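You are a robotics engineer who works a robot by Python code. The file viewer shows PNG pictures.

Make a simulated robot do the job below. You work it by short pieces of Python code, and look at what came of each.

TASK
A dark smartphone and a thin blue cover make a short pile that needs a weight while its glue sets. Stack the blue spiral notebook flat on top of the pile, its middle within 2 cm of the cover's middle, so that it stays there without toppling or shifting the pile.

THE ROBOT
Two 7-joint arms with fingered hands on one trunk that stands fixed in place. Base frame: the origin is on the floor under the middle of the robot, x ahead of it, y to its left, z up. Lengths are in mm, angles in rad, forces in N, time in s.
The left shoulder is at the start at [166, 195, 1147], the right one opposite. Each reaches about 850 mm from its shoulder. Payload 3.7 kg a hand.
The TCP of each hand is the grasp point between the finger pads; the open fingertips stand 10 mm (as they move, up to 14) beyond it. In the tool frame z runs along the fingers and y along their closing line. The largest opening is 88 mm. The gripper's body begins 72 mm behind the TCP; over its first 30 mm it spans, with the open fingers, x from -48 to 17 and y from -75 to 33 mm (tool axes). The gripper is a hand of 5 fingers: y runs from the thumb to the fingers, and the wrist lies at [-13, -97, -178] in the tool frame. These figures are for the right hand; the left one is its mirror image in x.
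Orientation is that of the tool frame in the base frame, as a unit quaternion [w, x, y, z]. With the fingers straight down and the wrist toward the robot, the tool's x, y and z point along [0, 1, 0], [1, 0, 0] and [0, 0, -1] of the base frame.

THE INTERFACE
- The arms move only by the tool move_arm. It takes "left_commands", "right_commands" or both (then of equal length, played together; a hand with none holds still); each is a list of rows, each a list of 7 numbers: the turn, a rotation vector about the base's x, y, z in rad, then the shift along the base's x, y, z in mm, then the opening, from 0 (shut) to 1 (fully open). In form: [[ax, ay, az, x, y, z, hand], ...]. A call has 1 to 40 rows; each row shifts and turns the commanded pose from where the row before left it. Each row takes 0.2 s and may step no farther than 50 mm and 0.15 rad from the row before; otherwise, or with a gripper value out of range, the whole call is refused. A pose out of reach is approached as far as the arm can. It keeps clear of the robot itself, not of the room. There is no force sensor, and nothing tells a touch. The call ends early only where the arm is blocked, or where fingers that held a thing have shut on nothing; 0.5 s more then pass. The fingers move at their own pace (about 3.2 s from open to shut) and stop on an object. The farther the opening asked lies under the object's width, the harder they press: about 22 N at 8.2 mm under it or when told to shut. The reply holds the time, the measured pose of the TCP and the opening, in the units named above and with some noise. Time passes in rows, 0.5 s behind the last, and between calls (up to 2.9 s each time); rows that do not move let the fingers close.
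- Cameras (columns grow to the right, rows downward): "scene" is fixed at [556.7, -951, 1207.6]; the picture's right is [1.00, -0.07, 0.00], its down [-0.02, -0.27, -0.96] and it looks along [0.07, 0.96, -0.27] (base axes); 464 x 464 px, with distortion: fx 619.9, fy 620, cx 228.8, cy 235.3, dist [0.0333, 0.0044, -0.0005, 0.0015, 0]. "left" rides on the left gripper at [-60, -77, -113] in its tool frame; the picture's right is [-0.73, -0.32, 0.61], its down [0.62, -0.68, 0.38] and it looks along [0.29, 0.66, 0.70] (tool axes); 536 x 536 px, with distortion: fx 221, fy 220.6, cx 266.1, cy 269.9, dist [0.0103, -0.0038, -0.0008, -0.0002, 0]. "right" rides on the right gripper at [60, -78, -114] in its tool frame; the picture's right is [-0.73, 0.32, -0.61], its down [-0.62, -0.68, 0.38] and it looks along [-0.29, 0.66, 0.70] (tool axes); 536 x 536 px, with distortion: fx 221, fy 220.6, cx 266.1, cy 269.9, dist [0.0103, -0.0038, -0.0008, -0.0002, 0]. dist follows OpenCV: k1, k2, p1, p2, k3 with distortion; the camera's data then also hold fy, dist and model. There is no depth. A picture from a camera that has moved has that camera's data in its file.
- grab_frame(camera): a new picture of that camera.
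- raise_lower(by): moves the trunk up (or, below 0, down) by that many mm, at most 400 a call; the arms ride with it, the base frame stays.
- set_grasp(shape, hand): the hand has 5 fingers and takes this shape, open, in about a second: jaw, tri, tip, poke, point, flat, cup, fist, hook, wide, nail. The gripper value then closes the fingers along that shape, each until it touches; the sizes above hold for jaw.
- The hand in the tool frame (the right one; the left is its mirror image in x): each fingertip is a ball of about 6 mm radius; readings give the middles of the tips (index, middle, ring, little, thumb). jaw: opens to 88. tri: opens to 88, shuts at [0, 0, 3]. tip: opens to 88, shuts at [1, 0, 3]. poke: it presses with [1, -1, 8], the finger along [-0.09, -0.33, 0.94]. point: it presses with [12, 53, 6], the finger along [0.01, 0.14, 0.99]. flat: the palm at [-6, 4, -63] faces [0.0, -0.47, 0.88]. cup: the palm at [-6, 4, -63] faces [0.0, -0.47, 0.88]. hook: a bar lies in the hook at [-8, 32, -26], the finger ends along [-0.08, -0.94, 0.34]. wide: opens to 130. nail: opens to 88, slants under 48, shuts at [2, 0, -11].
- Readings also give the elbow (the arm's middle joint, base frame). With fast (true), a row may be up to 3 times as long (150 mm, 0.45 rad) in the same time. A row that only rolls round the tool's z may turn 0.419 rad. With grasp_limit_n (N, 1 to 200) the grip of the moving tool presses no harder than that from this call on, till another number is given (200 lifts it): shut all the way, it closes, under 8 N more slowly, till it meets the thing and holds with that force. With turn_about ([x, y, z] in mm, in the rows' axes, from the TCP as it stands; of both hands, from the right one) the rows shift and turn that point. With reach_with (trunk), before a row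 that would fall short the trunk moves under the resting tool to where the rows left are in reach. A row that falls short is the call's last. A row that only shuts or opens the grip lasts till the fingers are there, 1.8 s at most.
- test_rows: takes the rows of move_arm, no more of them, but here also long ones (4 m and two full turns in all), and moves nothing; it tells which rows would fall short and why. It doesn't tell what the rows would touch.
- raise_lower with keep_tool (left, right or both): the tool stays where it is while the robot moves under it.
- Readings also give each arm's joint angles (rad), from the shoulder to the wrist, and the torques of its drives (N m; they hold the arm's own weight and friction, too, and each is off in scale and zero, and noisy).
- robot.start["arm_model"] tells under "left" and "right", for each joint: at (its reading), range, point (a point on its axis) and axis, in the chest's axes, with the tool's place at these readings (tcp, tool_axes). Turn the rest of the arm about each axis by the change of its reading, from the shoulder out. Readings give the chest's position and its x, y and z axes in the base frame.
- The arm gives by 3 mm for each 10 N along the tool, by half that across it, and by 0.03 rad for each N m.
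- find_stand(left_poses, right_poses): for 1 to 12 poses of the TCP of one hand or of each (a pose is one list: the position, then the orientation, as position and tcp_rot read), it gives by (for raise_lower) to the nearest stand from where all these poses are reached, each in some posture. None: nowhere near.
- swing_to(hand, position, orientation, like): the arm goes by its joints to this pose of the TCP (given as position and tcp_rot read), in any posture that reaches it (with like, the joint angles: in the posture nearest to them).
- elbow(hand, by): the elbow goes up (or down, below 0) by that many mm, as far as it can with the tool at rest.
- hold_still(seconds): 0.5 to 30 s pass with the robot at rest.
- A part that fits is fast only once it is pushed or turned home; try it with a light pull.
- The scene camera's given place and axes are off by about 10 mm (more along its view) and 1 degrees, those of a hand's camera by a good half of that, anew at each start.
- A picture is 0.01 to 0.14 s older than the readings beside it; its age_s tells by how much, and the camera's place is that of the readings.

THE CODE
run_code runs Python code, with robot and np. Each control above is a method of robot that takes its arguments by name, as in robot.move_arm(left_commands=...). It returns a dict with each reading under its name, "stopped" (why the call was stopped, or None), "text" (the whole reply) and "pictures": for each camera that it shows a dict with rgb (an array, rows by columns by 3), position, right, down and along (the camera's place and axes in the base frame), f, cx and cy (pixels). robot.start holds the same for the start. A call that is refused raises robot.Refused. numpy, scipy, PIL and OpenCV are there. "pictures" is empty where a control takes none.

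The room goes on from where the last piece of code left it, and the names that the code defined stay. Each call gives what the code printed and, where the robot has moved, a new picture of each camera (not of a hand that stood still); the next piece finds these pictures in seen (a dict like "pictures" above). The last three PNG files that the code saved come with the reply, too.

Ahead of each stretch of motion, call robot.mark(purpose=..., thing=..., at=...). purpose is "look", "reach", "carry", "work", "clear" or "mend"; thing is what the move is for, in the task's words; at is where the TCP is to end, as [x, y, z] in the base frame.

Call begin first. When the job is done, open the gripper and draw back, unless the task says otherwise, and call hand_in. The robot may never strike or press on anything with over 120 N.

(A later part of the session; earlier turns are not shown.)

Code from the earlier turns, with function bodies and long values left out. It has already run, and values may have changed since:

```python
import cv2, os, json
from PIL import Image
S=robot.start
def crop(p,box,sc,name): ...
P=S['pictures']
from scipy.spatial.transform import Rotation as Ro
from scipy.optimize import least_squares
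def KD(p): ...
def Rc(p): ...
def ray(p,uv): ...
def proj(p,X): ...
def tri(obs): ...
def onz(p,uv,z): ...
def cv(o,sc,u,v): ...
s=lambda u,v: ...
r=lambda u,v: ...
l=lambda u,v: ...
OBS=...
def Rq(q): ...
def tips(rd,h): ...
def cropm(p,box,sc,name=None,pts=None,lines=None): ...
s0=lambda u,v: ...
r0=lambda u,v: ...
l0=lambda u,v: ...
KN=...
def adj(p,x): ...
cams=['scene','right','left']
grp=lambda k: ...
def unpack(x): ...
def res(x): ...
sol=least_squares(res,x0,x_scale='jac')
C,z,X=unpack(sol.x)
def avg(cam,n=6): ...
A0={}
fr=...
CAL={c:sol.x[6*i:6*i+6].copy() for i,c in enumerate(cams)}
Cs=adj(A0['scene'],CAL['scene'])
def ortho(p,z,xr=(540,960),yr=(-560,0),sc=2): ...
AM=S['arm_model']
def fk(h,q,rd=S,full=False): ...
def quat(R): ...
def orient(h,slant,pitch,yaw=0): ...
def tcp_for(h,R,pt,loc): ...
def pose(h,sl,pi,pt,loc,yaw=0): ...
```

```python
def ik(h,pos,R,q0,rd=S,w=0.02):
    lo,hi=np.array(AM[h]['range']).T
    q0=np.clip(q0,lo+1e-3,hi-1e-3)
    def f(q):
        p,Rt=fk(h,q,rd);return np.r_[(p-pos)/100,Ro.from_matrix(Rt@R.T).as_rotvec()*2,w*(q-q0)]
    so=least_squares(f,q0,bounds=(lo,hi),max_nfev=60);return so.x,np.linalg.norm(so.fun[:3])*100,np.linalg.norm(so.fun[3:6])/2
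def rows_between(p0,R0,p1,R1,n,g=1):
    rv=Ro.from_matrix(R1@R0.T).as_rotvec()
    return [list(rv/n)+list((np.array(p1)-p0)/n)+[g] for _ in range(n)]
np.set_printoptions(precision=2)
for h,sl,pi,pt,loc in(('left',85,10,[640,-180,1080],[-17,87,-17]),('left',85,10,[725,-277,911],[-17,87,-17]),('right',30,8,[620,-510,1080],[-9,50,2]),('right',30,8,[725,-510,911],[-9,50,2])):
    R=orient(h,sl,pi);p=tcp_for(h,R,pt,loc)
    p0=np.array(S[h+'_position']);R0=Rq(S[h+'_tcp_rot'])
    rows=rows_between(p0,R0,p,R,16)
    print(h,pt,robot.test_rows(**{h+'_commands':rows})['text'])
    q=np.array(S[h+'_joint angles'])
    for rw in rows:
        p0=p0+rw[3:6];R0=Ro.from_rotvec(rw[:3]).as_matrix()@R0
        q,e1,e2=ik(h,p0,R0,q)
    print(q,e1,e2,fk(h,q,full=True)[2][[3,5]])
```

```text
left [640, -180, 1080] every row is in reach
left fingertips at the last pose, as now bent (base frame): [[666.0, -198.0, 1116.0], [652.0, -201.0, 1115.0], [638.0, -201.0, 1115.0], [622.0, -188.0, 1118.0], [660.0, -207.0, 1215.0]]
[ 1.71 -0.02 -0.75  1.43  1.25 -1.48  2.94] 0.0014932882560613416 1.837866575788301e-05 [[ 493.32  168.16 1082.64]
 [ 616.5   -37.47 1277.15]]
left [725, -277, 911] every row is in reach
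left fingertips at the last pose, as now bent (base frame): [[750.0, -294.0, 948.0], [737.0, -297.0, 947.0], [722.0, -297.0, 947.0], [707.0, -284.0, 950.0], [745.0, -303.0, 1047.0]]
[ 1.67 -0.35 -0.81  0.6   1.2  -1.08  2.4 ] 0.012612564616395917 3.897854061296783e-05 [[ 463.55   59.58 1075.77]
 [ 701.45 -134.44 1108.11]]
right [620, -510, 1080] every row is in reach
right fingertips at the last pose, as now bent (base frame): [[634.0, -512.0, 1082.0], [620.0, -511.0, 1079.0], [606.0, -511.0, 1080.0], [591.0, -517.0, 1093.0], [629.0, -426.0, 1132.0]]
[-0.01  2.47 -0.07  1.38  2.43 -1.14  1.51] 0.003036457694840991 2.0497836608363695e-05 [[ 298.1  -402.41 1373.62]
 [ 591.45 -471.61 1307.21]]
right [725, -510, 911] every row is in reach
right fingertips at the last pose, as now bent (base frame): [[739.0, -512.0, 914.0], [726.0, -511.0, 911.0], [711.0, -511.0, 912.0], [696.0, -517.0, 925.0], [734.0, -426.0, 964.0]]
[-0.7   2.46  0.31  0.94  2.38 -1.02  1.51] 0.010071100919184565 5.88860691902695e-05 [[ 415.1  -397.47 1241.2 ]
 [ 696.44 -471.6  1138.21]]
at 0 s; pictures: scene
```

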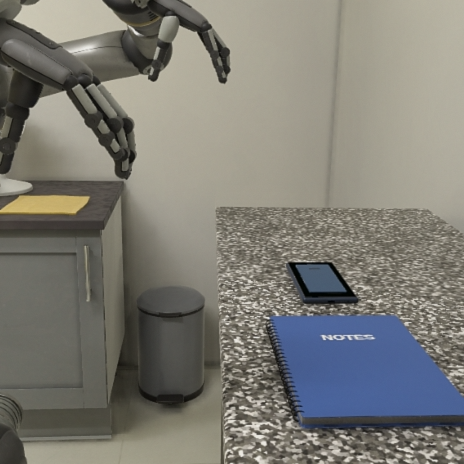

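```python
robot.mark(purpose='reach',thing='blue spiral notebook',at=[740,-300,998])
rd=robot.set_grasp(shape='flat',hand='left')
print(rd['text'])
p,_=avg('scene',3);Cs=adj(p,CAL['scene'])
cropm(Cs,(100,0,300,120),6,'a.png',tips(rd,'left'))
```

```text
t: 0.9
left_position: [558.8, -17.6, 1176.0]
left_tcp_rot: [0.0, 0.707, 0.707, 0.0]
left_finger_gap: 0.0
left_shape: flat
left_fingertips: [[-8.9, 78.4, -17.8], [9.4, 84.4, -11.7], [26.4, 78.0, -16.0], [44.4, 60.5, -25.8], [-42.3, 42.7, -36.6]]
left_joint angles: [2.149, 0.309, -1.089, 1.932, 1.232, -2.011, 1.436]
left_joint torques: [21.47, 0.08, 5.46, -1.55, -0.78, 0.16, 0.04]
left_elbow: [483.4, 268.0, 1219.3]
right_position: [453.4, -419.6, 1114.0]
right_tcp_rot: [0.001, 0.707, 0.707, -0.001]
right_finger_gap: 87.6
right_shape: jaw
right_fingertips: [[5.2, 49.2, 2.7], [-9.1, 50.1, 3.1], [-23.2, 50.5, -0.1], [-35.8, 48.3, -15.4], [0.1, -50.6, 1.6]]
right_joint angles: [1.138, 2.26, -0.611, 2.224, 1.96, -0.829, 0.246]
right_joint torques: [1.27, 8.73, 6.19, -3.43, -0.03, 0.38, -0.03]
right_elbow: [46.6, -463.3, 1308.3]
trunk travel left (down, up): [-169.0, 246.0]
chest position: [148.2, 0.1, 1155.0]
chest axes: [[0.9205, 0.0, -0.3906], [0.0, 1.0, 0.0], [0.3906, 0.0, 0.9205]]
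at 1 s; pictures: scene, left, a.png
```

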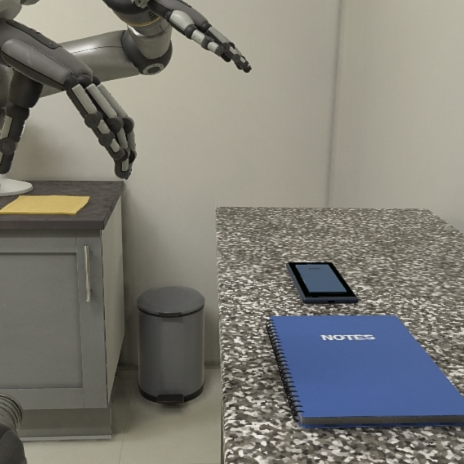

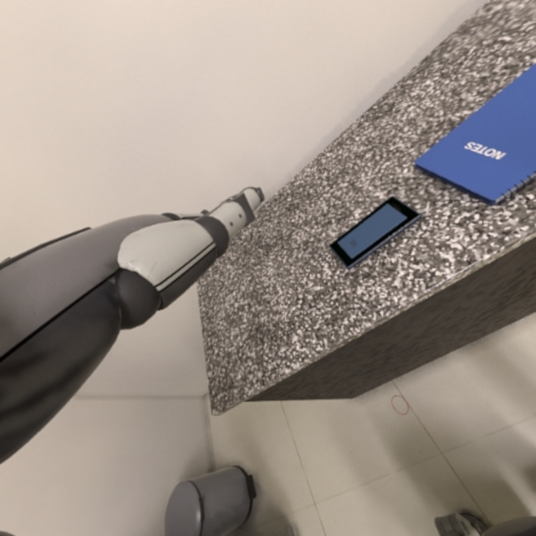

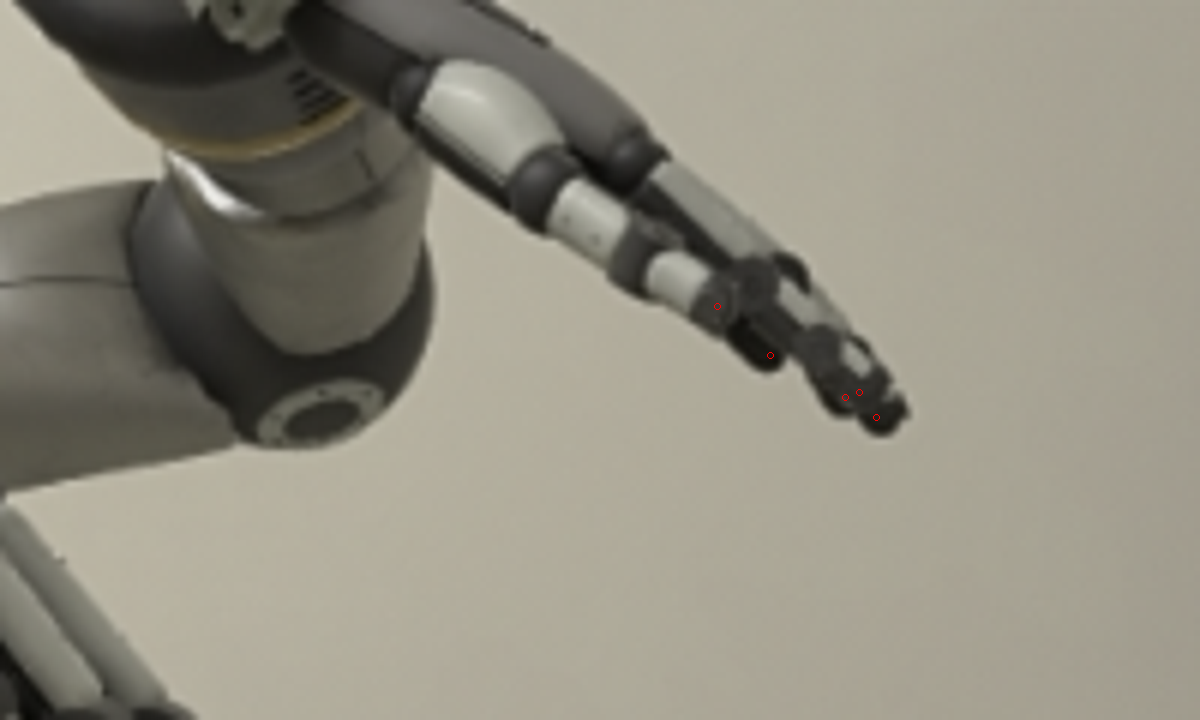

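```python
def frame(e,f,E,F):
    def b(e,f):
        e=np.array(e,float);e/=np.linalg.norm(e);f=np.array(f,float);f=f-e*(e@f);f/=np.linalg.norm(f);return np.array([e,f,np.cross(e,f)]).T
    return b(E,F)@b(e,f).T
fl=np.array(rd['left_fingertips']);fr_=np.array(rd['right_fingertips'])
def oL(a,fl): a=np.radians(a);return frame(fl[2]-fl[1],[0,.7,.7],[-1,0,0],[0,-np.sin(a),-np.cos(a)])
def oR(a,fr): a=np.radians(a);return frame(fr[2]-fr[0],[0,0,1],[-1,0,0],[0,np.sin(a),-np.cos(a)])
def ease(n): t=np.linspace(0,1,n+1);return t-np.sin(2*np.pi*t)/(2*np.pi)*0.6
def path_rows(p0,R0,p1,R1,n,g=1):
    rv=Ro.from_matrix(R1@R0.T).as_rotvec()
    return [list(rv*d)+list((np.array(p1)-p0)*d)+[g] for d in np.diff(ease(n))]
locL=(fl[1]+fl[2])/2;locR=fr_[1]
for aL,aR in((30,20),(35,20)):
    RL,RR=oL(aL,fl),oR(aR,fr_)
    pL=np.array([725,-262,945])-RL@locL;pR=np.array([725,-515,945])-RR@locR
    rl=path_rows(np.array(rd['left_position']),Rq(rd['left_tcp_rot']),pL,RL,22)
    rr=path_rows(np.array(rd['right_position']),Rq(rd['right_tcp_rot']),pR,RR,22)
    print(np.linalg.norm(np.array(rl)[:,:3],axis=1).max(),pL,pR)
    el=[[0,0,0,0,0,-35,1],[0,0,0,0,-25,0,1],[0,0,0,8,0,35,1],[0,0,0,5,120,0,1],[0,0,0,5,122,0,1],[0,0,0,0,0,-28,1],[0,0,0,0,30,0,1],[0,0,0,-60,30,100,1]]
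    er=[[0,0,0,0,0,-35,1],[0,0,0,0,25,0,1],[0,0,0,8,0,35,1],[0,0,0,5,120,0,1],[0,0,0,5,122,0,1],[0,0,0,0,0,-28,1],[0,0,0,0,-30,0,1],[0,0,0,-60,-30,100,1]]
    print(robot.test_rows(left_commands=rl+el,right_commands=rr+er)['text'])
    for h,rows in(('left',rl+el),('right',rr+er)):
        q=np.array(rd[h+'_joint angles']);p0=np.array(rd[h+'_position']);R0=Rq(rd[h+'_tcp_rot'])
        for i,rw in enumerate(rows):
            p0=p0+rw[3:6];R0=Ro.from_rotvec(rw[:3]).as_matrix()@R0
            q,e1,e2=ik(h,p0,R0,q)
            if i in(10,21,23,24,27): print(h,i,q,round(e1,2),fk(h,q,full=True)[2][[3,5]].round().tolist())
```

```text
0.133986430175735 [ 716.65 -297.14 1021.17] [ 736.02 -469.8   965.92]
every row is in reach
left fingertips at the last pose, as now bent (base frame): [[707.0, 22.0, 1031.0], [694.0, 16.0, 1017.0], [674.0, 15.0, 1017.0], [649.0, 17.0, 1028.0], [720.0, 33.0, 1080.0]]
right fingertips at the last pose, as now bent (base frame): [[698.0, -309.0, 1019.0], [684.0, -308.0, 1017.0], [670.0, -308.0, 1019.0], [655.0, -311.0, 1033.0], [697.0, -216.0, 1054.0]]
left 10 [ 1.87  0.06 -1.05  1.54  1.07 -1.71  2.07] 0.0 [[500.0, 189.0, 1126.0], [571.0, -74.0, 1271.0]]
left 21 [ 1.61 -0.26 -0.97  1.05  0.81 -1.17  2.63] 0.0 [[468.0, 86.0, 1052.0], [631.0, -160.0, 1143.0]]
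left 23 [ 1.59 -0.33 -1.    0.91  0.78 -1.07  2.6 ] 0.01 [[457.0, 63.0, 1047.0], [631.0, -185.0, 1108.0]]
left 24 [ 1.66 -0.35 -0.96  0.87  0.82 -1.11  2.58] 0.0 [[461.0, 57.0, 1071.0], [639.0, -185.0, 1143.0]]
left 27 [ 1.42  0.27 -0.82  1.53  0.99 -1.27  2.47] 0.0 [[455.0, 263.0, 992.0], [649.0, 57.0, 1115.0]]
right 10 [ 0.18  2.33 -0.12  1.87  1.75 -0.76  1.32] 0.0 [[246.0, -440.0, 1360.0], [524.0, -419.0, 1228.0]]
right 21 [-0.65  2.55  0.25  0.95  2.26 -1.09  1.63] 0.0 [[424.0, -374.0, 1261.0], [711.0, -439.0, 1165.0]]
right 23 [-0.69  2.57  0.27  1.03  2.22 -1.02  1.73] 0.0 [[431.0, -369.0, 1253.0], [711.0, -414.0, 1130.0]]
right 24 [-0.66  2.57  0.32  0.97  2.21 -1.11  1.7 ] 0.0 [[429.0, -368.0, 1261.0], [719.0, -414.0, 1165.0]]
right 27 [-1.15  2.57  1.51  1.27  1.34 -1.64  2.34] 6.41 [[462.0, -351.0, 1151.0], [718.0, -179.0, 1137.0]]
0.13843759242804907 [ 716.65 -290.37 1023.94] [ 736.02 -469.8   965.92]
every row is in reach
left fingertips at the last pose, as now bent (base frame): [[707.0, 23.0, 1030.0], [694.0, 16.0, 1017.0], [674.0, 15.0, 1017.0], [649.0, 18.0, 1028.0], [720.0, 39.0, 1079.0]]
right fingertips at the last pose, as now bent (base frame): [[698.0, -309.0, 1019.0], [684.0, -308.0, 1017.0], [670.0, -308.0, 1019.0], [655.0, -311.0, 1033.0], [697.0, -216.0, 1054.0]]
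left 10 [ 1.84  0.08 -1.03  1.56  1.08 -1.69  2.07] 0.0 [[500.0, 197.0, 1120.0], [574.0, -63.0, 1270.0]]
left 21 [ 1.56 -0.22 -0.93  1.12  0.81 -1.12  2.63] 0.0 [[466.0, 99.0, 1035.0], [631.0, -143.0, 1134.0]]
left 23 [ 1.53 -0.29 -0.96  0.99  0.78 -1.03  2.61] 0.01 [[456.0, 77.0, 1029.0], [631.0, -168.0, 1099.0]]
left 24 [ 1.6  -0.31 -0.93  0.96  0.82 -1.07  2.59] 0.0 [[462.0, 72.0, 1052.0], [639.0, -168.0, 1134.0]]
left 27 [ 1.37  0.29 -0.77  1.55  1.03 -1.22  2.44] 0.0 [[446.0, 270.0, 980.0], [649.0, 74.0, 1106.0]]
right 10 [ 0.18  2.33 -0.12  1.87  1.75 -0.76  1.32] 0.0 [[246.0, -440.0, 1360.0], [524.0, -419.0, 1228.0]]
right 21 [-0.65  2.55  0.25  0.95  2.26 -1.09  1.63] 0.0 [[424.0, -374.0, 1261.0], [711.0, -439.0, 1165.0]]
right 23 [-0.69  2.57  0.27  1.03  2.22 -1.02  1.73] 0.0 [[431.0, -369.0, 1253.0], [711.0, -414.0, 1130.0]]
right 24 [-0.66  2.57  0.32  0.97  2.21 -1.11  1.7 ] 0.0 [[429.0, -368.0, 1261.0], [719.0, -414.0, 1165.0]]
right 27 [-1.15  2.57  1.51  1.27  1.34 -1.64  2.34] 6.41 [[462.0, -351.0, 1151.0], [718.0, -179.0, 1137.0]]
at 1 s; pictures: scene
```

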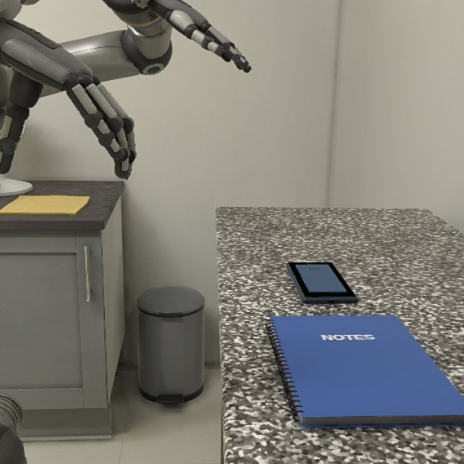

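```python
lo,hi=np.array(AM['right']['range']).T
for aR in (20,30):
    RR=oR(aR,fr_);pR=np.array([725,-515,945])-RR@locR
    rr=path_rows(np.array(rd['right_position']),Rq(rd['right_tcp_rot']),pR,RR,16)
    print(aR,robot.test_rows(right_commands=rr+[[0,0,0,13,240,0,1]]+[[0,0,0,0,20,0,1]]*10)['text'])
RR=oR(22,fr_);pR=np.array([715,-520,1000])-RR@locR
qs=np.array(rd['right_joint angles'])
for seed in([1.2,.7,-.3,1.0,.3,-1.6,1.5],[1.5,.9,-1.0,1.0,1,-1.6,1.5],[1.8,1,-1.5,1.0,1.4,-1.5,1.5],[2.1,1,-2.0,1.0,1.8,-1.3,1.5]):
    q,e1,e2=ik('right',pR,RR,np.array(seed));print(q,e1,e2,fk('right',q,full=True)[2][3])
    print('   path',[fk('right',qs+(q-qs)*t)[0].round().tolist() for t in np.linspace(0,1,7)])
    qq=q
    for pt in([725,-515,950],[725,-500,912],[728,-440,940],[731,-380,940],[735,-320,940],[738,-255,940],[738,-255,920]):
        qq,e1,e2=ik('right',np.array(pt)-RR@locR,RR,qq)
        if pt[2]<930: print('     ',qq,round(e1,2),fk('right',qq,full=True)[2][3])
```

```text
20 every row is in reach
right fingertips at the last pose, as now bent (base frame): [[753.0, -76.0, 948.0], [739.0, -76.0, 945.0], [725.0, -76.0, 947.0], [710.0, -78.0, 961.0], [752.0, 17.0, 982.0]]
30 every row is in reach
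right fingertips at the last pose, as now bent (base frame): [[753.0, -76.0, 947.0], [739.0, -75.0, 945.0], [725.0, -76.0, 947.0], [710.0, -81.0, 961.0], [752.0, 9.0, 998.0]]
[ 1.63  0.65 -0.33  0.95  0.34 -2.    1.36] 0.008008129731638464 6.806023351304916e-05 [ 431.82 -388.08 1084.21]
   path [[455.0, -420.0, 1114.0], [510.0, -477.0, 1134.0], [563.0, -529.0, 1140.0], [612.0, -565.0, 1129.0], [658.0, -573.0, 1098.0], [698.0, -543.0, 1058.0], [726.0, -476.0, 1022.0]]
      [ 1.46  0.61 -0.31  0.98  0.35 -1.88  1.44] 0.0 [ 422.93 -377.98 1035.82]
      [ 1.63  0.48 -0.94  1.23  0.84 -1.97  2.15] 0.0 [ 461.11 -326.67 1060.43]
[ 1.84  0.84 -0.98  0.95  0.92 -1.85  1.59] 0.005613839757952897 4.431181759710387e-05 [ 406.53 -426.88 1131.54]
   path [[455.0, -420.0, 1114.0], [495.0, -476.0, 1110.0], [540.0, -518.0, 1090.0], [590.0, -539.0, 1061.0], [641.0, -537.0, 1035.0], [689.0, -514.0, 1019.0], [726.0, -476.0, 1022.0]]
      [ 1.67  0.82 -0.98  0.98  0.93 -1.71  1.68] 0.0 [ 405.11 -421.99 1090.85]
      [ 1.67  0.5  -1.02  1.23  0.91 -1.94  2.18] 0.0 [ 461.3  -332.63 1070.95]
[ 2.08  0.9  -1.5   0.95  1.27 -1.69  1.67] 0.0037528512115654836 3.549146773247636e-05 [ 396.19 -436.24 1173.19]
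   path [[455.0, -420.0, 1114.0], [488.0, -474.0, 1095.0], [530.0, -507.0, 1058.0], [581.0, -516.0, 1018.0], [634.0, -508.0, 992.0], [685.0, -492.0, 990.0], [726.0, -476.0, 1022.0]]
      [ 1.92  0.88 -1.51  0.98  1.27 -1.54  1.76] 0.0 [ 401.9  -431.86 1136.59]
      [ 1.93  0.57 -1.51  1.23  1.28 -1.71  2.3 ] 0.0 [ 462.15 -350.34 1136.19]
[ 2.34  0.86 -2.06  0.95  1.62 -1.5   1.69] 0.004576561512372724 4.1037962596145995e-05 [ 392.64 -429.92 1220.  ]
   path [[455.0, -420.0, 1114.0], [485.0, -467.0, 1076.0], [527.0, -484.0, 1021.0], [579.0, -476.0, 972.0], [633.0, -461.0, 946.0], [683.0, -459.0, 957.0], [726.0, -476.0, 1022.0]]
      [ 2.19  0.84 -2.08  0.98  1.62 -1.35  1.79] 0.0 [ 406.19 -424.65 1185.17]
      [ 2.22  0.52 -2.04  1.23  1.65 -1.45  2.33] 0.0 [ 462.58 -338.02 1206.73]
at 1 s; pictures: scene
```

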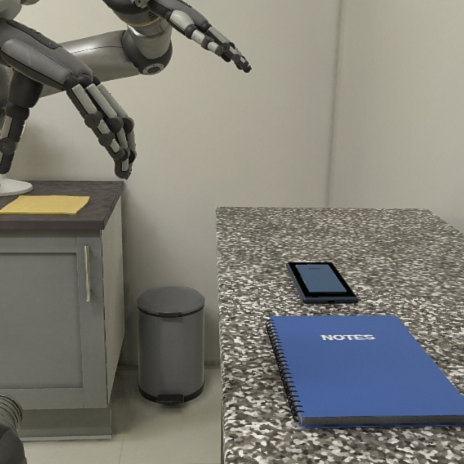

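```python
RL,RR=oL(32,fl),oR(22,fr_)
pL=np.array([725,-260,950])-RL@locL;pR=np.array([725,-516,950])-RR@locR
rl=path_rows(np.array(rd['left_position']),Rq(rd['left_tcp_rot']),pL,RL,21)
rr=path_rows(np.array(rd['right_position']),Rq(rd['right_tcp_rot']),pR,RR,21)
t=robot.test_rows(left_commands=rl,right_commands=rr);print(t['text'])
if t['text'].startswith('every row'):
    robot.mark(purpose='reach',thing='blue spiral notebook',at=[float(v) for v in pR])
    rd1=robot.move_arm(left_commands=rl,right_commands=rr);print(rd1['text'])
    CMD={'left':[pL.copy(),RL.copy()],'right':[pR.copy(),RR.copy()]}
    print(tips(rd1,'left'),tips(rd1,'right'))
```

```text
every row is in reach
left fingertips at the last pose, as now bent (base frame): [[749.0, -253.0, 964.0], [736.0, -260.0, 950.0], [716.0, -260.0, 950.0], [691.0, -258.0, 961.0], [762.0, -240.0, 1013.0]]
right fingertips at the last pose, as now bent (base frame): [[740.0, -517.0, 952.0], [726.0, -516.0, 950.0], [712.0, -516.0, 952.0], [697.0, -519.0, 966.0], [739.0, -425.0, 990.0]]
t: 5.6
left_position: [716.7, -292.4, 1027.2]
left_tcp_rot: [0.2, 0.063, 0.77, -0.602]
left_finger_gap: 0.0
left_shape: flat
left_fingertips: [[-9.0, 79.1, -17.2], [8.9, 89.0, -16.2], [26.3, 78.7, -17.2], [45.6, 63.8, -31.1], [-33.1, 47.0, -39.4]]
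left_joint angles: [1.902, -0.124, -1.463, 1.079, 1.267, -0.86, 2.836]
left_joint torques: [27.59, -0.2, 5.65, 0.85, -0.37, 0.55, -0.03]
left_elbow: [490.9, 123.9, 1126.6]
right_position: [737.5, -471.2, 972.4]
right_tcp_rot: [-0.193, 0.98, -0.032, 0.046]
right_finger_gap: 87.6
right_shape: jaw
right_fingertips: [[5.2, 49.2, 2.7], [-9.1, 50.1, 3.1], [-23.2, 50.5, -0.1], [-35.8, 48.3, -15.4], [0.1, -50.6, 1.6]]
right_joint angles: [-0.714, 2.433, 0.557, 0.913, 2.026, -1.22, 1.662]
right_joint torques: [19.27, 4.59, 3.94, -4.03, -0.23, 0.11, 0.01]
right_elbow: [413.8, -401.8, 1244.9]
left joints allow a turn about the tool's z of: [1.745, -0.873]
right joints allow a turn about the tool's z of: [0.349, -2.269]
trunk travel left (down, up): [-169.0, 246.0]
chest position: [148.4, 0.1, 1154.9]
chest axes: [[0.9204, 0.0, -0.391], [0.0, 1.0, 0.0], [0.391, 0.0, 0.9204]]
[[ 747.65 -253.62  962.61]
 [ 734.91 -254.5   946.61]
 [ 715.32 -258.8   949.41]
 [ 689.46 -252.31  958.15]
 [ 753.62 -237.55 1005.16]] [[ 740.73 -516.04  951.58]
 [ 726.52 -515.57  949.75]
 [ 712.17 -516.01  951.45]
 [ 698.18 -518.7   965.41]
 [ 740.04 -423.88  990.21]]
at 6 s; pictures: scene, right, left
```

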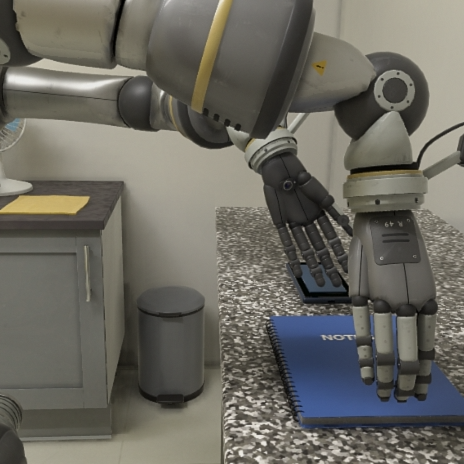

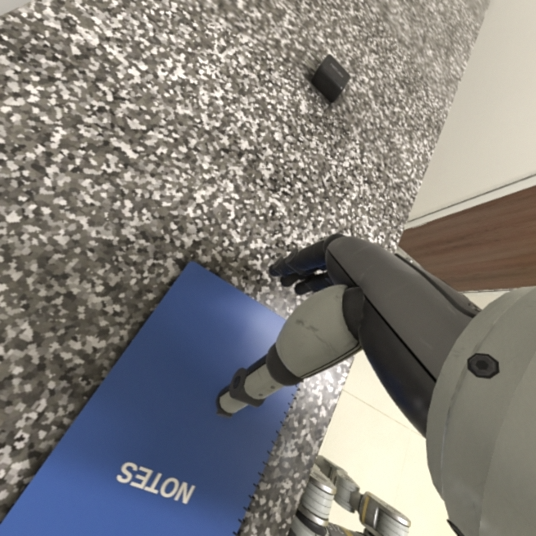

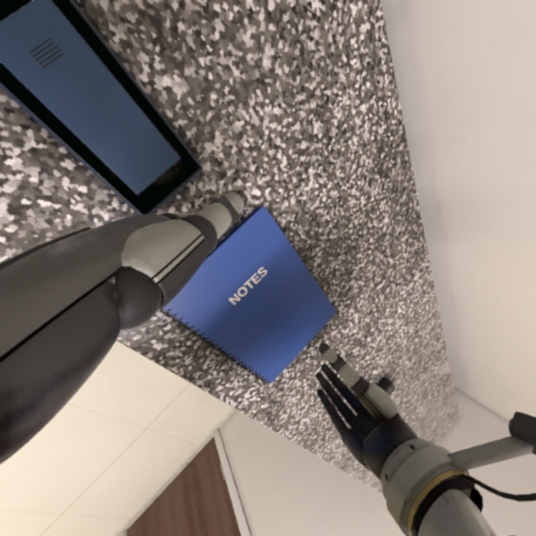

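```python
A1={c:avg(c,4)[0] for c in cams}
def to_tool(c,x,rd):
    R=Rq(rd[c+'_tcp_rot']);return np.r_[R.T@x[:3],R.T@x[3:]]
# store the calibration in each camera's own axes
CC={c:np.r_[Rc(P[c]).T@CAL[c][:3],Rc(P[c]).T@CAL[c][3:]] for c in cams}
def cal(p,c,x=None):
    x=CC[c] if x is None else x;R=Rc(p);return adj(p,np.r_[R@x[:3],R@x[3:]])
nb=[X[k] for k in('nb_near_left','nb_far_left','nb_far_right','nb_near_right')]
ph=[X[k] for k in('ph_near_left','ph_far_left','ph_far_right','ph_near_right')]
cvr=[X[k] for k in('c_nl','c_fl','c_fr','c_nr')]
allt=np.vstack([tips(rd1,'left'),tips(rd1,'right')])
cropm(cal(A1['scene'],'scene'),(264,240,464,440),6,'a.png',np.vstack([allt,nb]))
cropm(cal(A1['left'],'left'),(110,130,370,410),4,'b.png',np.vstack([allt,nb,ph,cvr]))
cropm(cal(A1['right'],'right'),(80,230,340,536),4,'c.png',np.vstack([allt,nb,X['N']]))
print(robot.test_rows(right_commands=[[0,0,0,0,20,-10,1]]+[[0,0,0,1,19,0,1]]*13+[[0,0,0,0,20,0,1]]*15)['text'])
```

```text
right hand would fall short: row 12, 13, 14, 15, 16, 17, 18, 19, 20, 21, 22, 23, 24, 25, 26, 27, 28, 29 (row 12: the arm would meet the other arm; short by 16.0 mm and 0.0 rad; the last pose is in reach with the trunk moved by -100.0 mm; with reach_with the robot looks for a place from which the rows are in reach)
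right fingertips at the last pose, as now bent (base frame): [[753.0, 50.0, 942.0], [739.0, 51.0, 940.0], [725.0, 51.0, 942.0], [710.0, 48.0, 956.0], [752.0, 142.0, 980.0]]
at 6 s; pictures: scene, a.png, b.png, c.png
```

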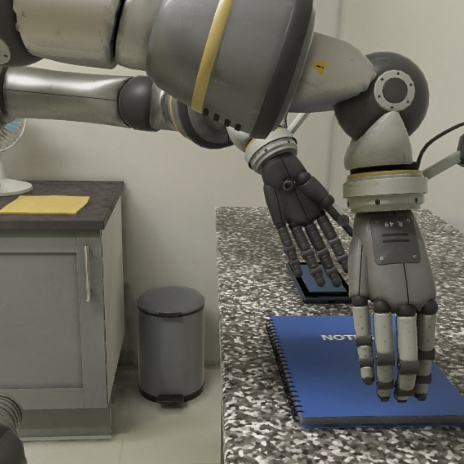

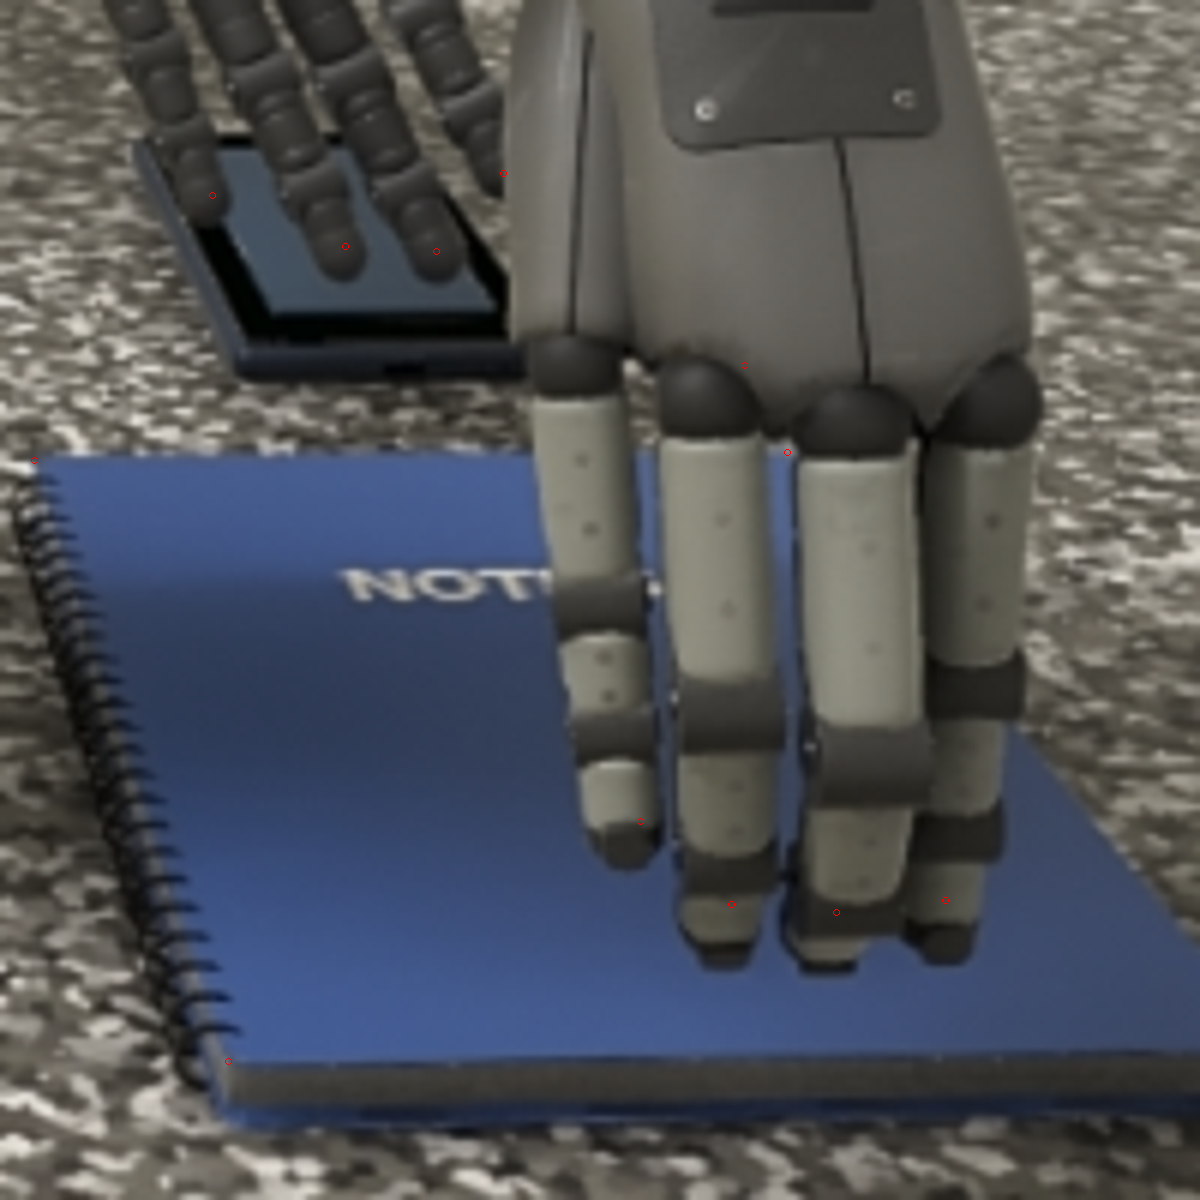

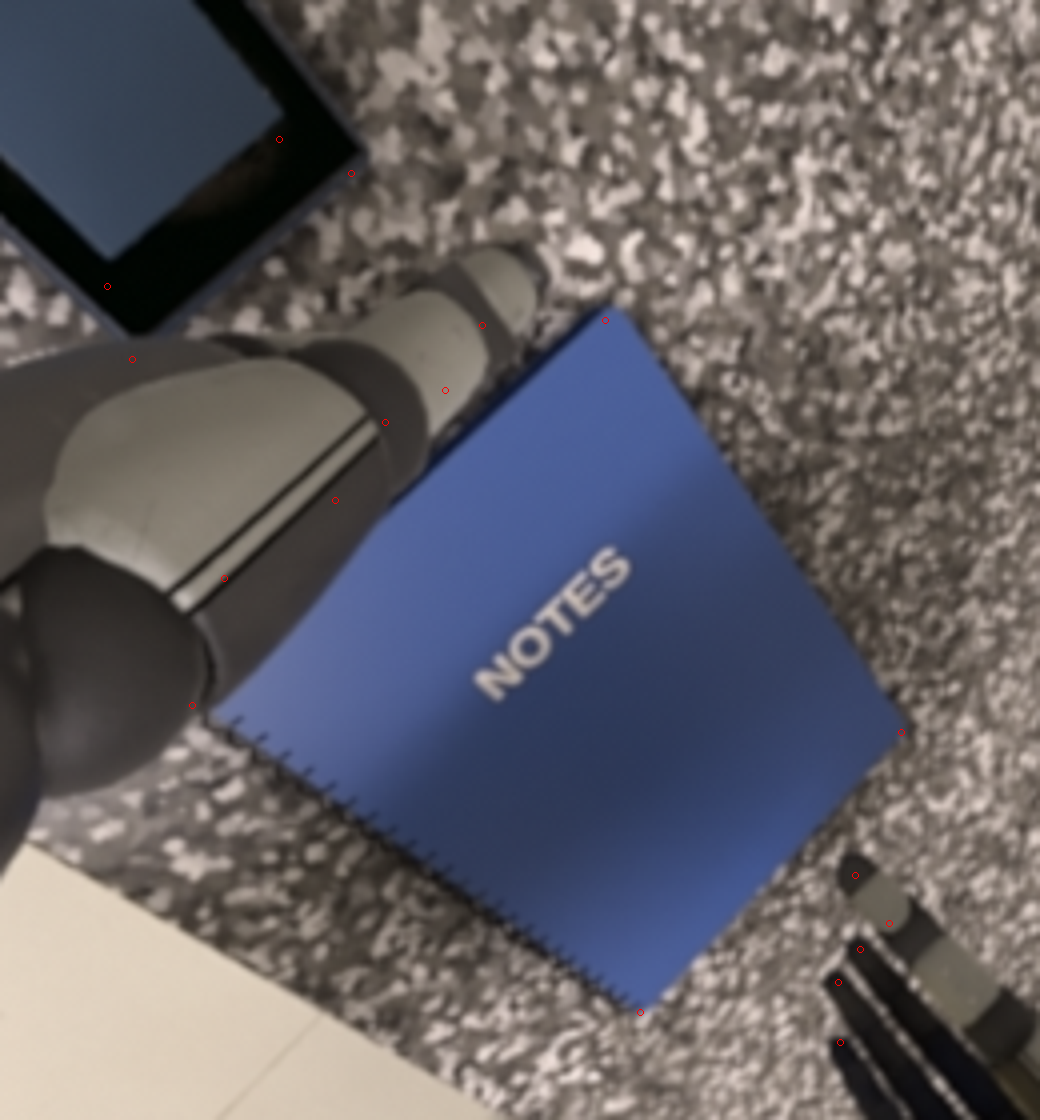

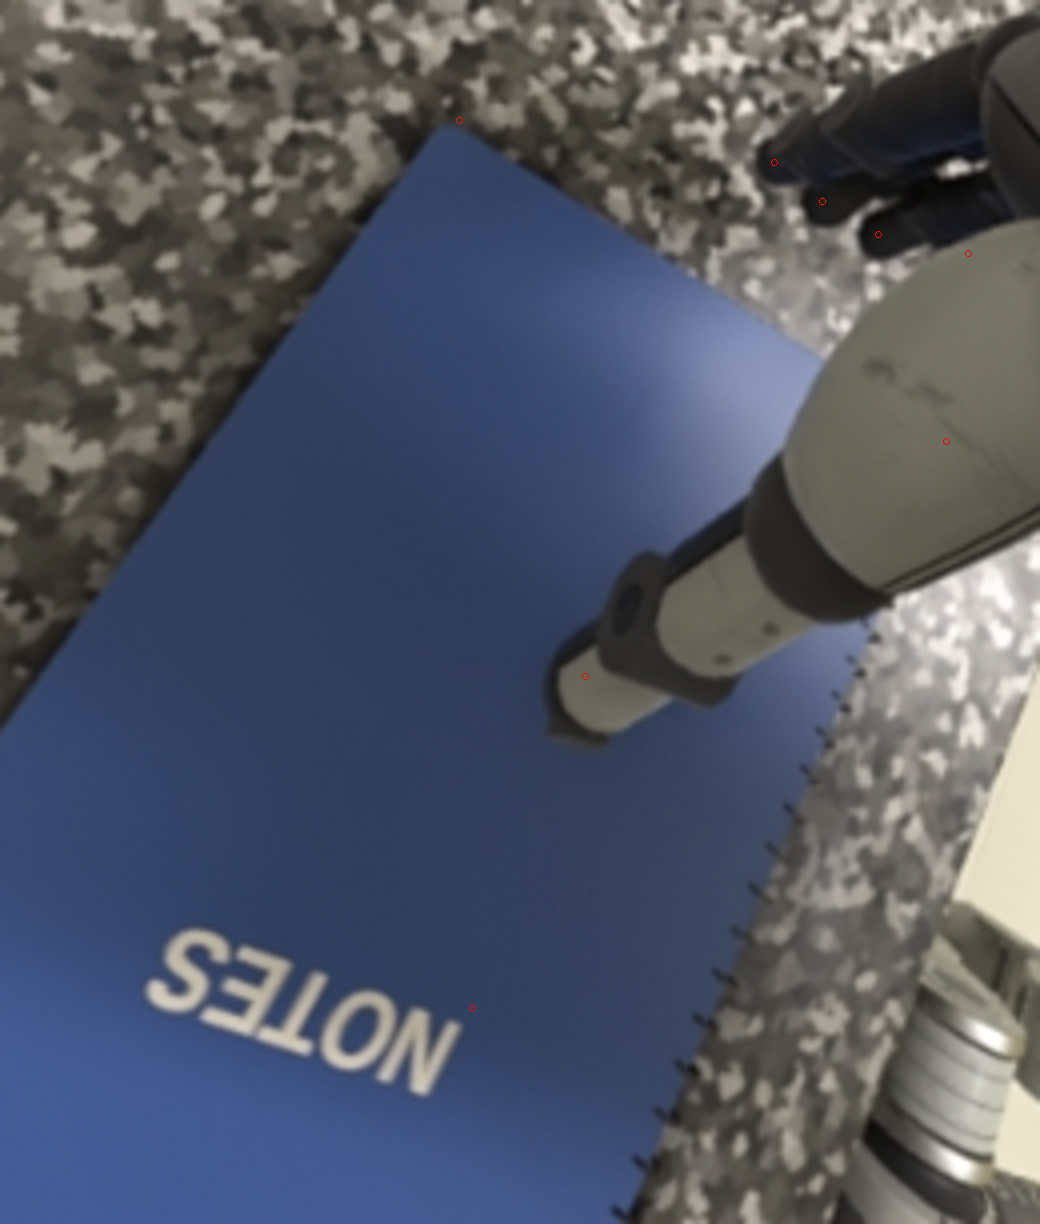

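```python
V={'s':(A0['scene'],'scene'),'r0':(A0['right'],'right'),'l0':(A0['left'],'left'),'r1':(A1['right'],'right'),'l1':(A1['left'],'left')}
xr=(600,940);yr=(-680,20)
def matches(V,CC,zc,step=22):
    O={k:cv2.cvtColor(ortho(cal(p,c,CC[c]),zc,xr,yr,1),cv2.COLOR_RGB2GRAY) for k,(p,c) in V.items()}
    ok={k:o>1 for k,o in O.items()}
    O={k:cv2.GaussianBlur(o,(0,0),1.2)-cv2.GaussianBlur(o,(0,0),6) for k,o in O.items()}
    M=[];hw=16;sr=10
    for i in range(hw+sr,340-hw-sr,step):
        for j in range(hw+sr,700-hw-sr,step):
            x,y=xr[1]-i,yr[1]-j
            if 622<x<825 and -520<y<-238: continue
            if 682<x<797 and -240<y<-32: continue
            best=None
            for ref in V:
                if not ok[ref][i-hw:i+hw+1,j-hw:j+hw+1].all(): continue
                T=O[ref][i-hw:i+hw+1,j-hw:j+hw+1]
                if T.std()<5: continue
                ob={ref:(x,y)}
                for k in V:
                    if k==ref or not ok[k][i-hw-4:i+hw+5,j-hw-4:j+hw+5].all(): continue
                    m=cv2.matchTemplate(O[k][i-hw-sr:i+hw+sr+1,j-hw-sr:j+hw+sr+1],T,cv2.TM_CCOEFF_NORMED)
                    a,b=np.unravel_index(m.argmax(),m.shape)
                    if m.max()<.75 or min(a,b)==0 or max(a,b)==2*sr: continue
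                    da=.5*(m[a-1,b]-m[a+1,b])/(m[a-1,b]-2*m[a,b]+m[a+1,b]);db=.5*(m[a,b-1]-m[a,b+1])/(m[a,b-1]-2*m[a,b]+m[a,b+1])
                    ob[k]=(x-(a+da-sr),y-(b+db-sr))
                if best is None or len(ob)>len(best): best=ob
            if best and len(best)>1: M.append(((x,y),{k:proj(cal(*V[k],CC[V[k][1]]),np.array([*v,zc]))[0] for k,v in best.items()}))
    return M
M=matches(V,CC,904,26)
from collections import Counter
print(len(M),Counter(k for m in M for k in m[1]))
l1=lambda u,v:cv((110,130),4,u,v);r1=lambda u,v:cv((80,230),4,u,v);s1=lambda u,v:cv((264,240),6,u,v)
OB2={k:{ {'scene':'s','right':'r0','left':'l0'}[c]:uv for c,uv in o.items()} for k,o in OBS.items()}
OB2['nb_near_left']['l1']=l1(207,712);OB2['nb_far_left']['l1']=l1(617,305);OB2['nb_far_right']['l1']=l1(910,724);OB2['nb_near_right']['l1']=l1(643,1016)
OB2['ph_far_right']['l1']=l1(364,148);OB2['c_fr']['l1']=l1(286,115);OB2['c_nr']['l1']=l1(111,263)
OB2['nb_far_right']['r1']=r1(447,122);OB2['N']['r1']=r1(461,1020);OB2['N']['l1']=l1(496,703)
T1L,T1R=tips(rd1,'left'),tips(rd1,'right')
KN2=[({'scene':'s','right':'r0','left':'l0'}[c],a,b,sg*1.5) for c,a,b,sg in KN]+[('s',T1L[1],s1(437,255),1),('s',T1L[2],s1(340,254),1),('s',T1L[3],s1(205,203),1.2),('s',T1R[2],s1(720,912),2),('s',T1R[0],s1(937,908),2),('s',T1R[1],s1(825,920),2),
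 ('l1',T1R[4],l1(857,872),1),('l1',T1R[1],l1(860,950),1),('l1',T1R[2],l1(838,985),1),('l1',T1R[3],l1(843,1050),1)]
def rays(p,uv):
    K,D=KD(p);n=cv2.undistortPoints(np.array(uv,float).reshape(-1,1,2),K,D)[:,0]
    return np.c_[n,np.ones(len(n))]@Rc(p).T
def BA(V,M,OB2,KN2):
    vk=list(V);feats=[(3,m[1],.35) for m in M]+[(grp(k),o,.6) for k,o in OB2.items()]
    idx={v:np.array([i for i,f in enumerate(feats) if v in f[1]]) for v in vk}
    uvs={v:np.array([feats[i][1][v] for i in idx[v]]) for v in vk};g=np.array([f[0] for f in feats]);sg=np.array([f[2] for f in feats])
    n0=22+6*len(vk)
    def un(x):
        cc={c:x[6*i:6*i+6] for i,c in enumerate(cams)}
        Cv={v:adj(cal(*V[v],cc[V[v][1]]),x[22+6*i:28+6*i]) for i,v in enumerate(vk)}
        return cc,Cv,np.c_[x[n0:].reshape(-1,2),x[18:22][g]]
    def res(x):
        cc,Cv,XX=un(x);e=[]
        for c in cams:
            k=1 if c=='scene' else .6
            e+=[cc[c][:3]/(.012*k),cc[c][3:]/(9*k)]
        e.append((x[22:n0].reshape(-1,6)/[.0015,.0015,.0015,.5,.5,.5]).ravel())
        for v in vk: e.append(((proj(Cv[v],XX[idx[v]])-uvs[v])/sg[idx[v],None]).ravel())
        for v,Xk,uv,s_ in KN2: e.append((proj(Cv[v],Xk)[0]-uv)/s_)
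        return np.concatenate(e)
    x0=np.r_[np.concatenate([CC[c] for c in cams]),915,912,913,904,np.zeros(6*len(vk)),np.array([m[0] for m in M]).ravel(),np.array([X[k][:2] for k in OB2]).ravel()]
    so=least_squares(res,x0,x_scale='jac',loss='soft_l1',max_nfev=30);cc,Cv,XX=un(so.x)
    cov=np.linalg.inv(so.jac.T@so.jac)
    print(so.cost,len(so.fun),'z',so.x[18:22],np.sqrt(np.diag(cov))[18:22])
    for c in cams: print(c,np.degrees(cc[c][:3]),cc[c][3:])
    print(so.x[22:n0].reshape(-1,6)*[1000,1000,1000,1,1,1]);print(so.fun[-2*len(KN2):].reshape(-1,2).T)
    return cc,Cv,dict(zip(OB2,XX[len(M):])),so.x[18:22]
CC2,Cv,X2,Z=BA(V,M,OB2,KN2)
for k in X2: print(k,X2[k])
```

```text
165 Counter({'r0': 136, 'l0': 130, 'l1': 102, 's': 86, 'r1': 45})
44.90087136075084 1182 z [916.26 913.3  914.37 904.39] [0.52 0.59 0.58 0.44]
scene [-0.25  0.02 -1.12] [-1.72  2.56  6.43]
right [ 0.69 -0.09  0.33] [ 3.77 -5.83 -5.37]
left [ 0.43  0.59 -0.93] [3.6  1.25 6.99]
[[-0.08 -0.15  0.04 -0.    0.01 -0.01]
 [ 0.6  -0.45 -0.45 -0.02 -0.13  0.2 ]
 [-1.27 -0.63  0.35  0.16 -0.2  -0.01]
 [ 0.18  0.07  0.63  0.15  0.01 -0.13]
 [-0.18 -0.29 -0.86 -0.23 -0.1   0.05]]
[[-0.46 -0.42 -1.1   0.31 -0.16 -0.05 -0.27  0.19  0.61  1.12  0.58 -0.36 -1.15 -0.24  0.12  0.4   0.12  0.41  0.61  0.32  0.15 -0.45]
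 [-0.38 -0.18 -0.51 -0.28 -0.14 -0.7  -0.37  0.16 -0.65 -1.63 -1.06  0.82  0.43 -0.28 -0.38  0.37  0.42  0.4   0.7   0.15 -0.25 -1.13]]
nb_near_left [ 653.01 -283.77  916.26]
nb_far_left [ 801.22 -283.52  916.26]
nb_near_right [ 652.17 -492.64  916.26]
ph_near_left [707.04 -77.06 913.3 ]
ph_far_left [772.39 -77.32 913.3 ]
ph_far_right [ 773.24 -216.2   913.3 ]
ph_near_right [ 706.94 -215.9   913.3 ]
c_nl [715.41 -91.56 914.37]
c_fl [764.2  -90.73 914.37]
c_fr [ 764.39 -201.79  914.37]
c_nr [ 715.2  -202.01  914.37]
N [ 701.51 -347.12  916.26]
nb_far_right [ 801.09 -492.93  916.26]
at 6 s; pictures: none, as the robot has not moved
```

```python
CC=CC2;X=X2
fl=np.array(rd1['left_fingertips']);locL=(fl[1]+fl[2])/2
def oL(a,fl): a=np.radians(a);return frame(fl[2]-fl[1],[0,.75,.66],[-1,0,0],[0,-np.sin(a),-np.cos(a)])
for h in('left','right'):
    print(h,np.array(rd1[h+'_position'])-CMD[h][0],Ro.from_matrix(Rq(rd1[h+'_tcp_rot'])@CMD[h][1].T).as_rotvec()*1000)
for aR in (22,32):
    RL,RR=oL(28,fl),oR(aR,fr_)
    pL=np.array([726,-271,911.5])-RL@locL;pR=np.array([726,-505,911.5])-RR@locR
    rl=path_rows(*CMD['left'],pL,RL,6);rr=path_rows(*CMD['right'],pR,RR,6)
    print(np.array(rl).sum(0),(pL+fl@RL.T))
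    el=[[0,0,0,0,-16,0,1],[0,0,0,0,0,30,1]]+[[0,0,0,1,19,0,1]]*13+[[0,0,0,0,0,-22,1]]+[[0,0,0,0,15,0,1]]*12
    er=[[0,0,0,0,12,0,1],[0,0,0,0,0,30,1]]+[[0,0,0,1,19,0,1]]*13+[[0,0,0,0,0,-22,1]]+[[0,0,0,0,15,0,1]]*12
    t=robot.test_rows(left_commands=rl+el,right_commands=rr+er);print(t['text'],t.keys())
    for h,rows in(('left',rl+el),('right',rr+er)):
        q=np.array(rd1[h+'_joint angles']);p0,R0=fk(h,q,rd1)
        for i,rw in enumerate(rows):
            p0=p0+rw[3:6];R0=Ro.from_rotvec(rw[:3]).as_matrix()@R0
            q,e1,e2=ik(h,p0,R0,q)
            if (h=='right' and 12<i<24) or i in(6,7): print(h,i+1,q,round(e1,2),fk(h,q,full=True)[2][[3,5]].round().tolist())
```

```text
left [ 0.05  0.06 -0.15] [-2.6   4.43  2.97]
right [ 1.48  0.36 -0.09] [ 2.55 -4.32 -1.15]
[  0.11  -0.12  -0.22 -17.36 -19.23 -43.38   6.  ] [[ 746.42 -274.64  928.82]
 [ 736.12 -271.    911.5 ]
 [ 715.88 -271.    911.5 ]
 [ 691.02 -259.72  918.02]
 [ 749.71 -264.72  973.49]]
right hand would fall short: row 21, 23, 24, 25, 26, 27, 28, 29, 30, 31, 32, 33, 34 (row 21: joint 1, 2 at its end (1 is at the shoulder); short by 11.0 mm and 0.0 rad; the last pose is in reach with the trunk moved by -50.0 mm; with reach_with the robot looks for a place from which the rows are in reach)
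left fingertips at the last pose, as now bent (base frame): [[761.0, 137.0, 938.0], [750.0, 140.0, 920.0], [729.0, 140.0, 919.0], [705.0, 151.0, 926.0], [764.0, 146.0, 982.0]]
right fingertips at the last pose, as now bent (base frame): [[754.0, -67.0, 922.0], [740.0, -67.0, 920.0], [726.0, -67.0, 921.0], [711.0, -70.0, 936.0], [753.0, 24.0, 960.0]] dict_keys(['stopped', 'text', 'right hand would fall short', 'left fingertips at the last pose, as now bent (base frame)', 'right fingertips at the last pose, as now bent (base frame)', 'pictures'])
left 7 [ 1.85 -0.24 -1.5   0.92  1.32 -0.82  2.48] 0.0 [[481.0, 87.0, 1111.0], [633.0, -182.0, 1109.0]]
left 8 [ 1.9  -0.24 -1.47  0.93  1.35 -0.86  2.48] 0.0 [[482.0, 87.0, 1127.0], [633.0, -182.0, 1139.0]]
right 7 [-0.76  2.45  0.55  0.98  2.01 -1.14  1.75] 0.0 [[421.0, -395.0, 1230.0], [713.0, -424.0, 1135.0]]
right 8 [-0.7   2.45  0.55  0.98  2.02 -1.2   1.74] 0.0 [[416.0, -395.0, 1244.0], [713.0, -424.0, 1165.0]]
right 14 [-0.67  2.57  0.6   1.19  1.98 -1.21  2.02] 0.0 [[431.0, -362.0, 1264.0], [719.0, -310.0, 1165.0]]
right 15 [-0.69  2.57  0.68  1.2   1.92 -1.24  2.08] 0.0 [[434.0, -360.0, 1259.0], [720.0, -291.0, 1165.0]]
right 16 [-0.72  2.57  0.76  1.22  1.87 -1.28  2.13] 0.01 [[438.0, -359.0, 1253.0], [721.0, -272.0, 1165.0]]
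right 17 [-0.77  2.57  0.86  1.22  1.81 -1.33  2.18] 0.01 [[442.0, -357.0, 1244.0], [722.0, -253.0, 1165.0]]
right 18 [-0.82  2.57  0.97  1.23  1.74 -1.39  2.22] 0.01 [[447.0, -355.0, 1232.0], [723.0, -234.0, 1165.0]]
right 19 [-0.89  2.57  1.11  1.23  1.65 -1.47  2.26] 0.02 [[453.0, -354.0, 1215.0], [724.0, -215.0, 1165.0]]
right 20 [-1.01  2.57  1.34  1.22  1.5  -1.59  2.3 ] 0.06 [[459.0, -352.0, 1186.0], [725.0, -196.0, 1165.0]]
right 21 [-1.14  2.57  1.57  1.26  1.35 -1.69  2.32] 3.75 [[462.0, -351.0, 1157.0], [719.0, -181.0, 1164.0]]
right 22 [-1.15  2.57  1.52  1.26  1.36 -1.64  2.34] 3.73 [[462.0, -351.0, 1151.0], [720.0, -181.0, 1142.0]]
right 23 [-1.15  2.57  1.53  1.3   1.36 -1.63  2.37] 7.94 [[462.0, -351.0, 1151.0], [713.0, -171.0, 1142.0]]
right 24 [-1.15  2.57  1.53  1.33  1.36 -1.61  2.41] 12.39 [[462.0, -351.0, 1151.0], [706.0, -162.0, 1142.0]]
[  0.11  -0.12  -0.22 -17.36 -19.23 -43.38   6.  ] [[ 746.42 -274.64  928.82]
 [ 736.12 -271.    911.5 ]
 [ 715.88 -271.    911.5 ]
 [ 691.02 -259.72  918.02]
 [ 749.71 -264.72  973.49]]
right hand would fall short: row 25, 26, 27, 28, 29, 30, 31, 32, 33, 34 (row 25: joint 1, 2 at its end (1 is at the shoulder); short by 16.0 mm and 0.0 rad; the last pose is in reach with the trunk moved by -50.0 mm; with reach_with the robot looks for a place from which the rows are in reach)
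left fingertips at the last pose, as now bent (base frame): [[761.0, 137.0, 938.0], [750.0, 140.0, 920.0], [729.0, 140.0, 919.0], [705.0, 151.0, 926.0], [764.0, 146.0, 982.0]]
right fingertips at the last pose, as now bent (base frame): [[754.0, -67.0, 922.0], [740.0, -66.0, 919.0], [726.0, -67.0, 921.0], [711.0, -72.0, 935.0], [753.0, 16.0, 975.0]] dict_keys(['stopped', 'text', 'right hand would fall short', 'left fingertips at the last pose, as now bent (base frame)', 'right fingertips at the last pose, as now bent (base frame)', 'pictures'])
left 7 [ 1.85 -0.24 -1.5   0.92  1.32 -0.82  2.48] 0.0 [[481.0, 87.0, 1111.0], [633.0, -182.0, 1109.0]]
left 8 [ 1.9  -0.24 -1.47  0.93  1.35 -0.86  2.48] 0.0 [[482.0, 87.0, 1127.0], [633.0, -182.0, 1139.0]]
right 7 [-0.82  2.41  0.65  0.84  2.15 -1.22  1.57] 0.0 [[418.0, -405.0, 1213.0], [713.0, -464.0, 1143.0]]
right 8 [-0.77  2.41  0.65  0.84  2.15 -1.27  1.57] 0.0 [[415.0, -404.0, 1226.0], [713.0, -464.0, 1173.0]]
right 14 [-0.68  2.5   0.63  1.12  2.13 -1.2   1.88] 0.0 [[423.0, -379.0, 1256.0], [719.0, -350.0, 1173.0]]
right 15 [-0.68  2.53  0.64  1.15  2.13 -1.19  1.92] 0.0 [[426.0, -372.0, 1260.0], [720.0, -331.0, 1173.0]]
right 16 [-0.67  2.55  0.64  1.17  2.13 -1.19  1.96] 0.0 [[430.0, -365.0, 1263.0], [721.0, -312.0, 1173.0]]
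right 17 [-0.69  2.57  0.69  1.19  2.1  -1.2   2.02] 0.0 [[434.0, -360.0, 1261.0], [722.0, -293.0, 1173.0]]
right 18 [-0.72  2.57  0.77  1.2   2.04 -1.23  2.07] 0.01 [[437.0, -359.0, 1254.0], [723.0, -274.0, 1173.0]]
right 19 [-0.76  2.57  0.87  1.21  1.97 -1.27  2.13] 0.01 [[442.0, -357.0, 1245.0], [724.0, -255.0, 1173.0]]
right 20 [-0.81  2.57  0.98  1.21  1.89 -1.33  2.19] 0.01 [[447.0, -355.0, 1234.0], [725.0, -236.0, 1173.0]]
right 21 [-0.89  2.57  1.13  1.21  1.79 -1.4   2.24] 0.02 [[452.0, -353.0, 1216.0], [726.0, -217.0, 1173.0]]
right 22 [-0.92  2.57  1.13  1.22  1.77 -1.36  2.25] 0.0 [[455.0, -353.0, 1206.0], [726.0, -217.0, 1151.0]]
right 23 [-1.    2.57  1.28  1.22  1.67 -1.44  2.29] 0.03 [[459.0, -352.0, 1187.0], [726.0, -202.0, 1151.0]]
right 24 [-1.15  2.57  1.55  1.23  1.49 -1.57  2.32] 1.1 [[462.0, -351.0, 1152.0], [724.0, -188.0, 1151.0]]
at 6 s; pictures: scene
```

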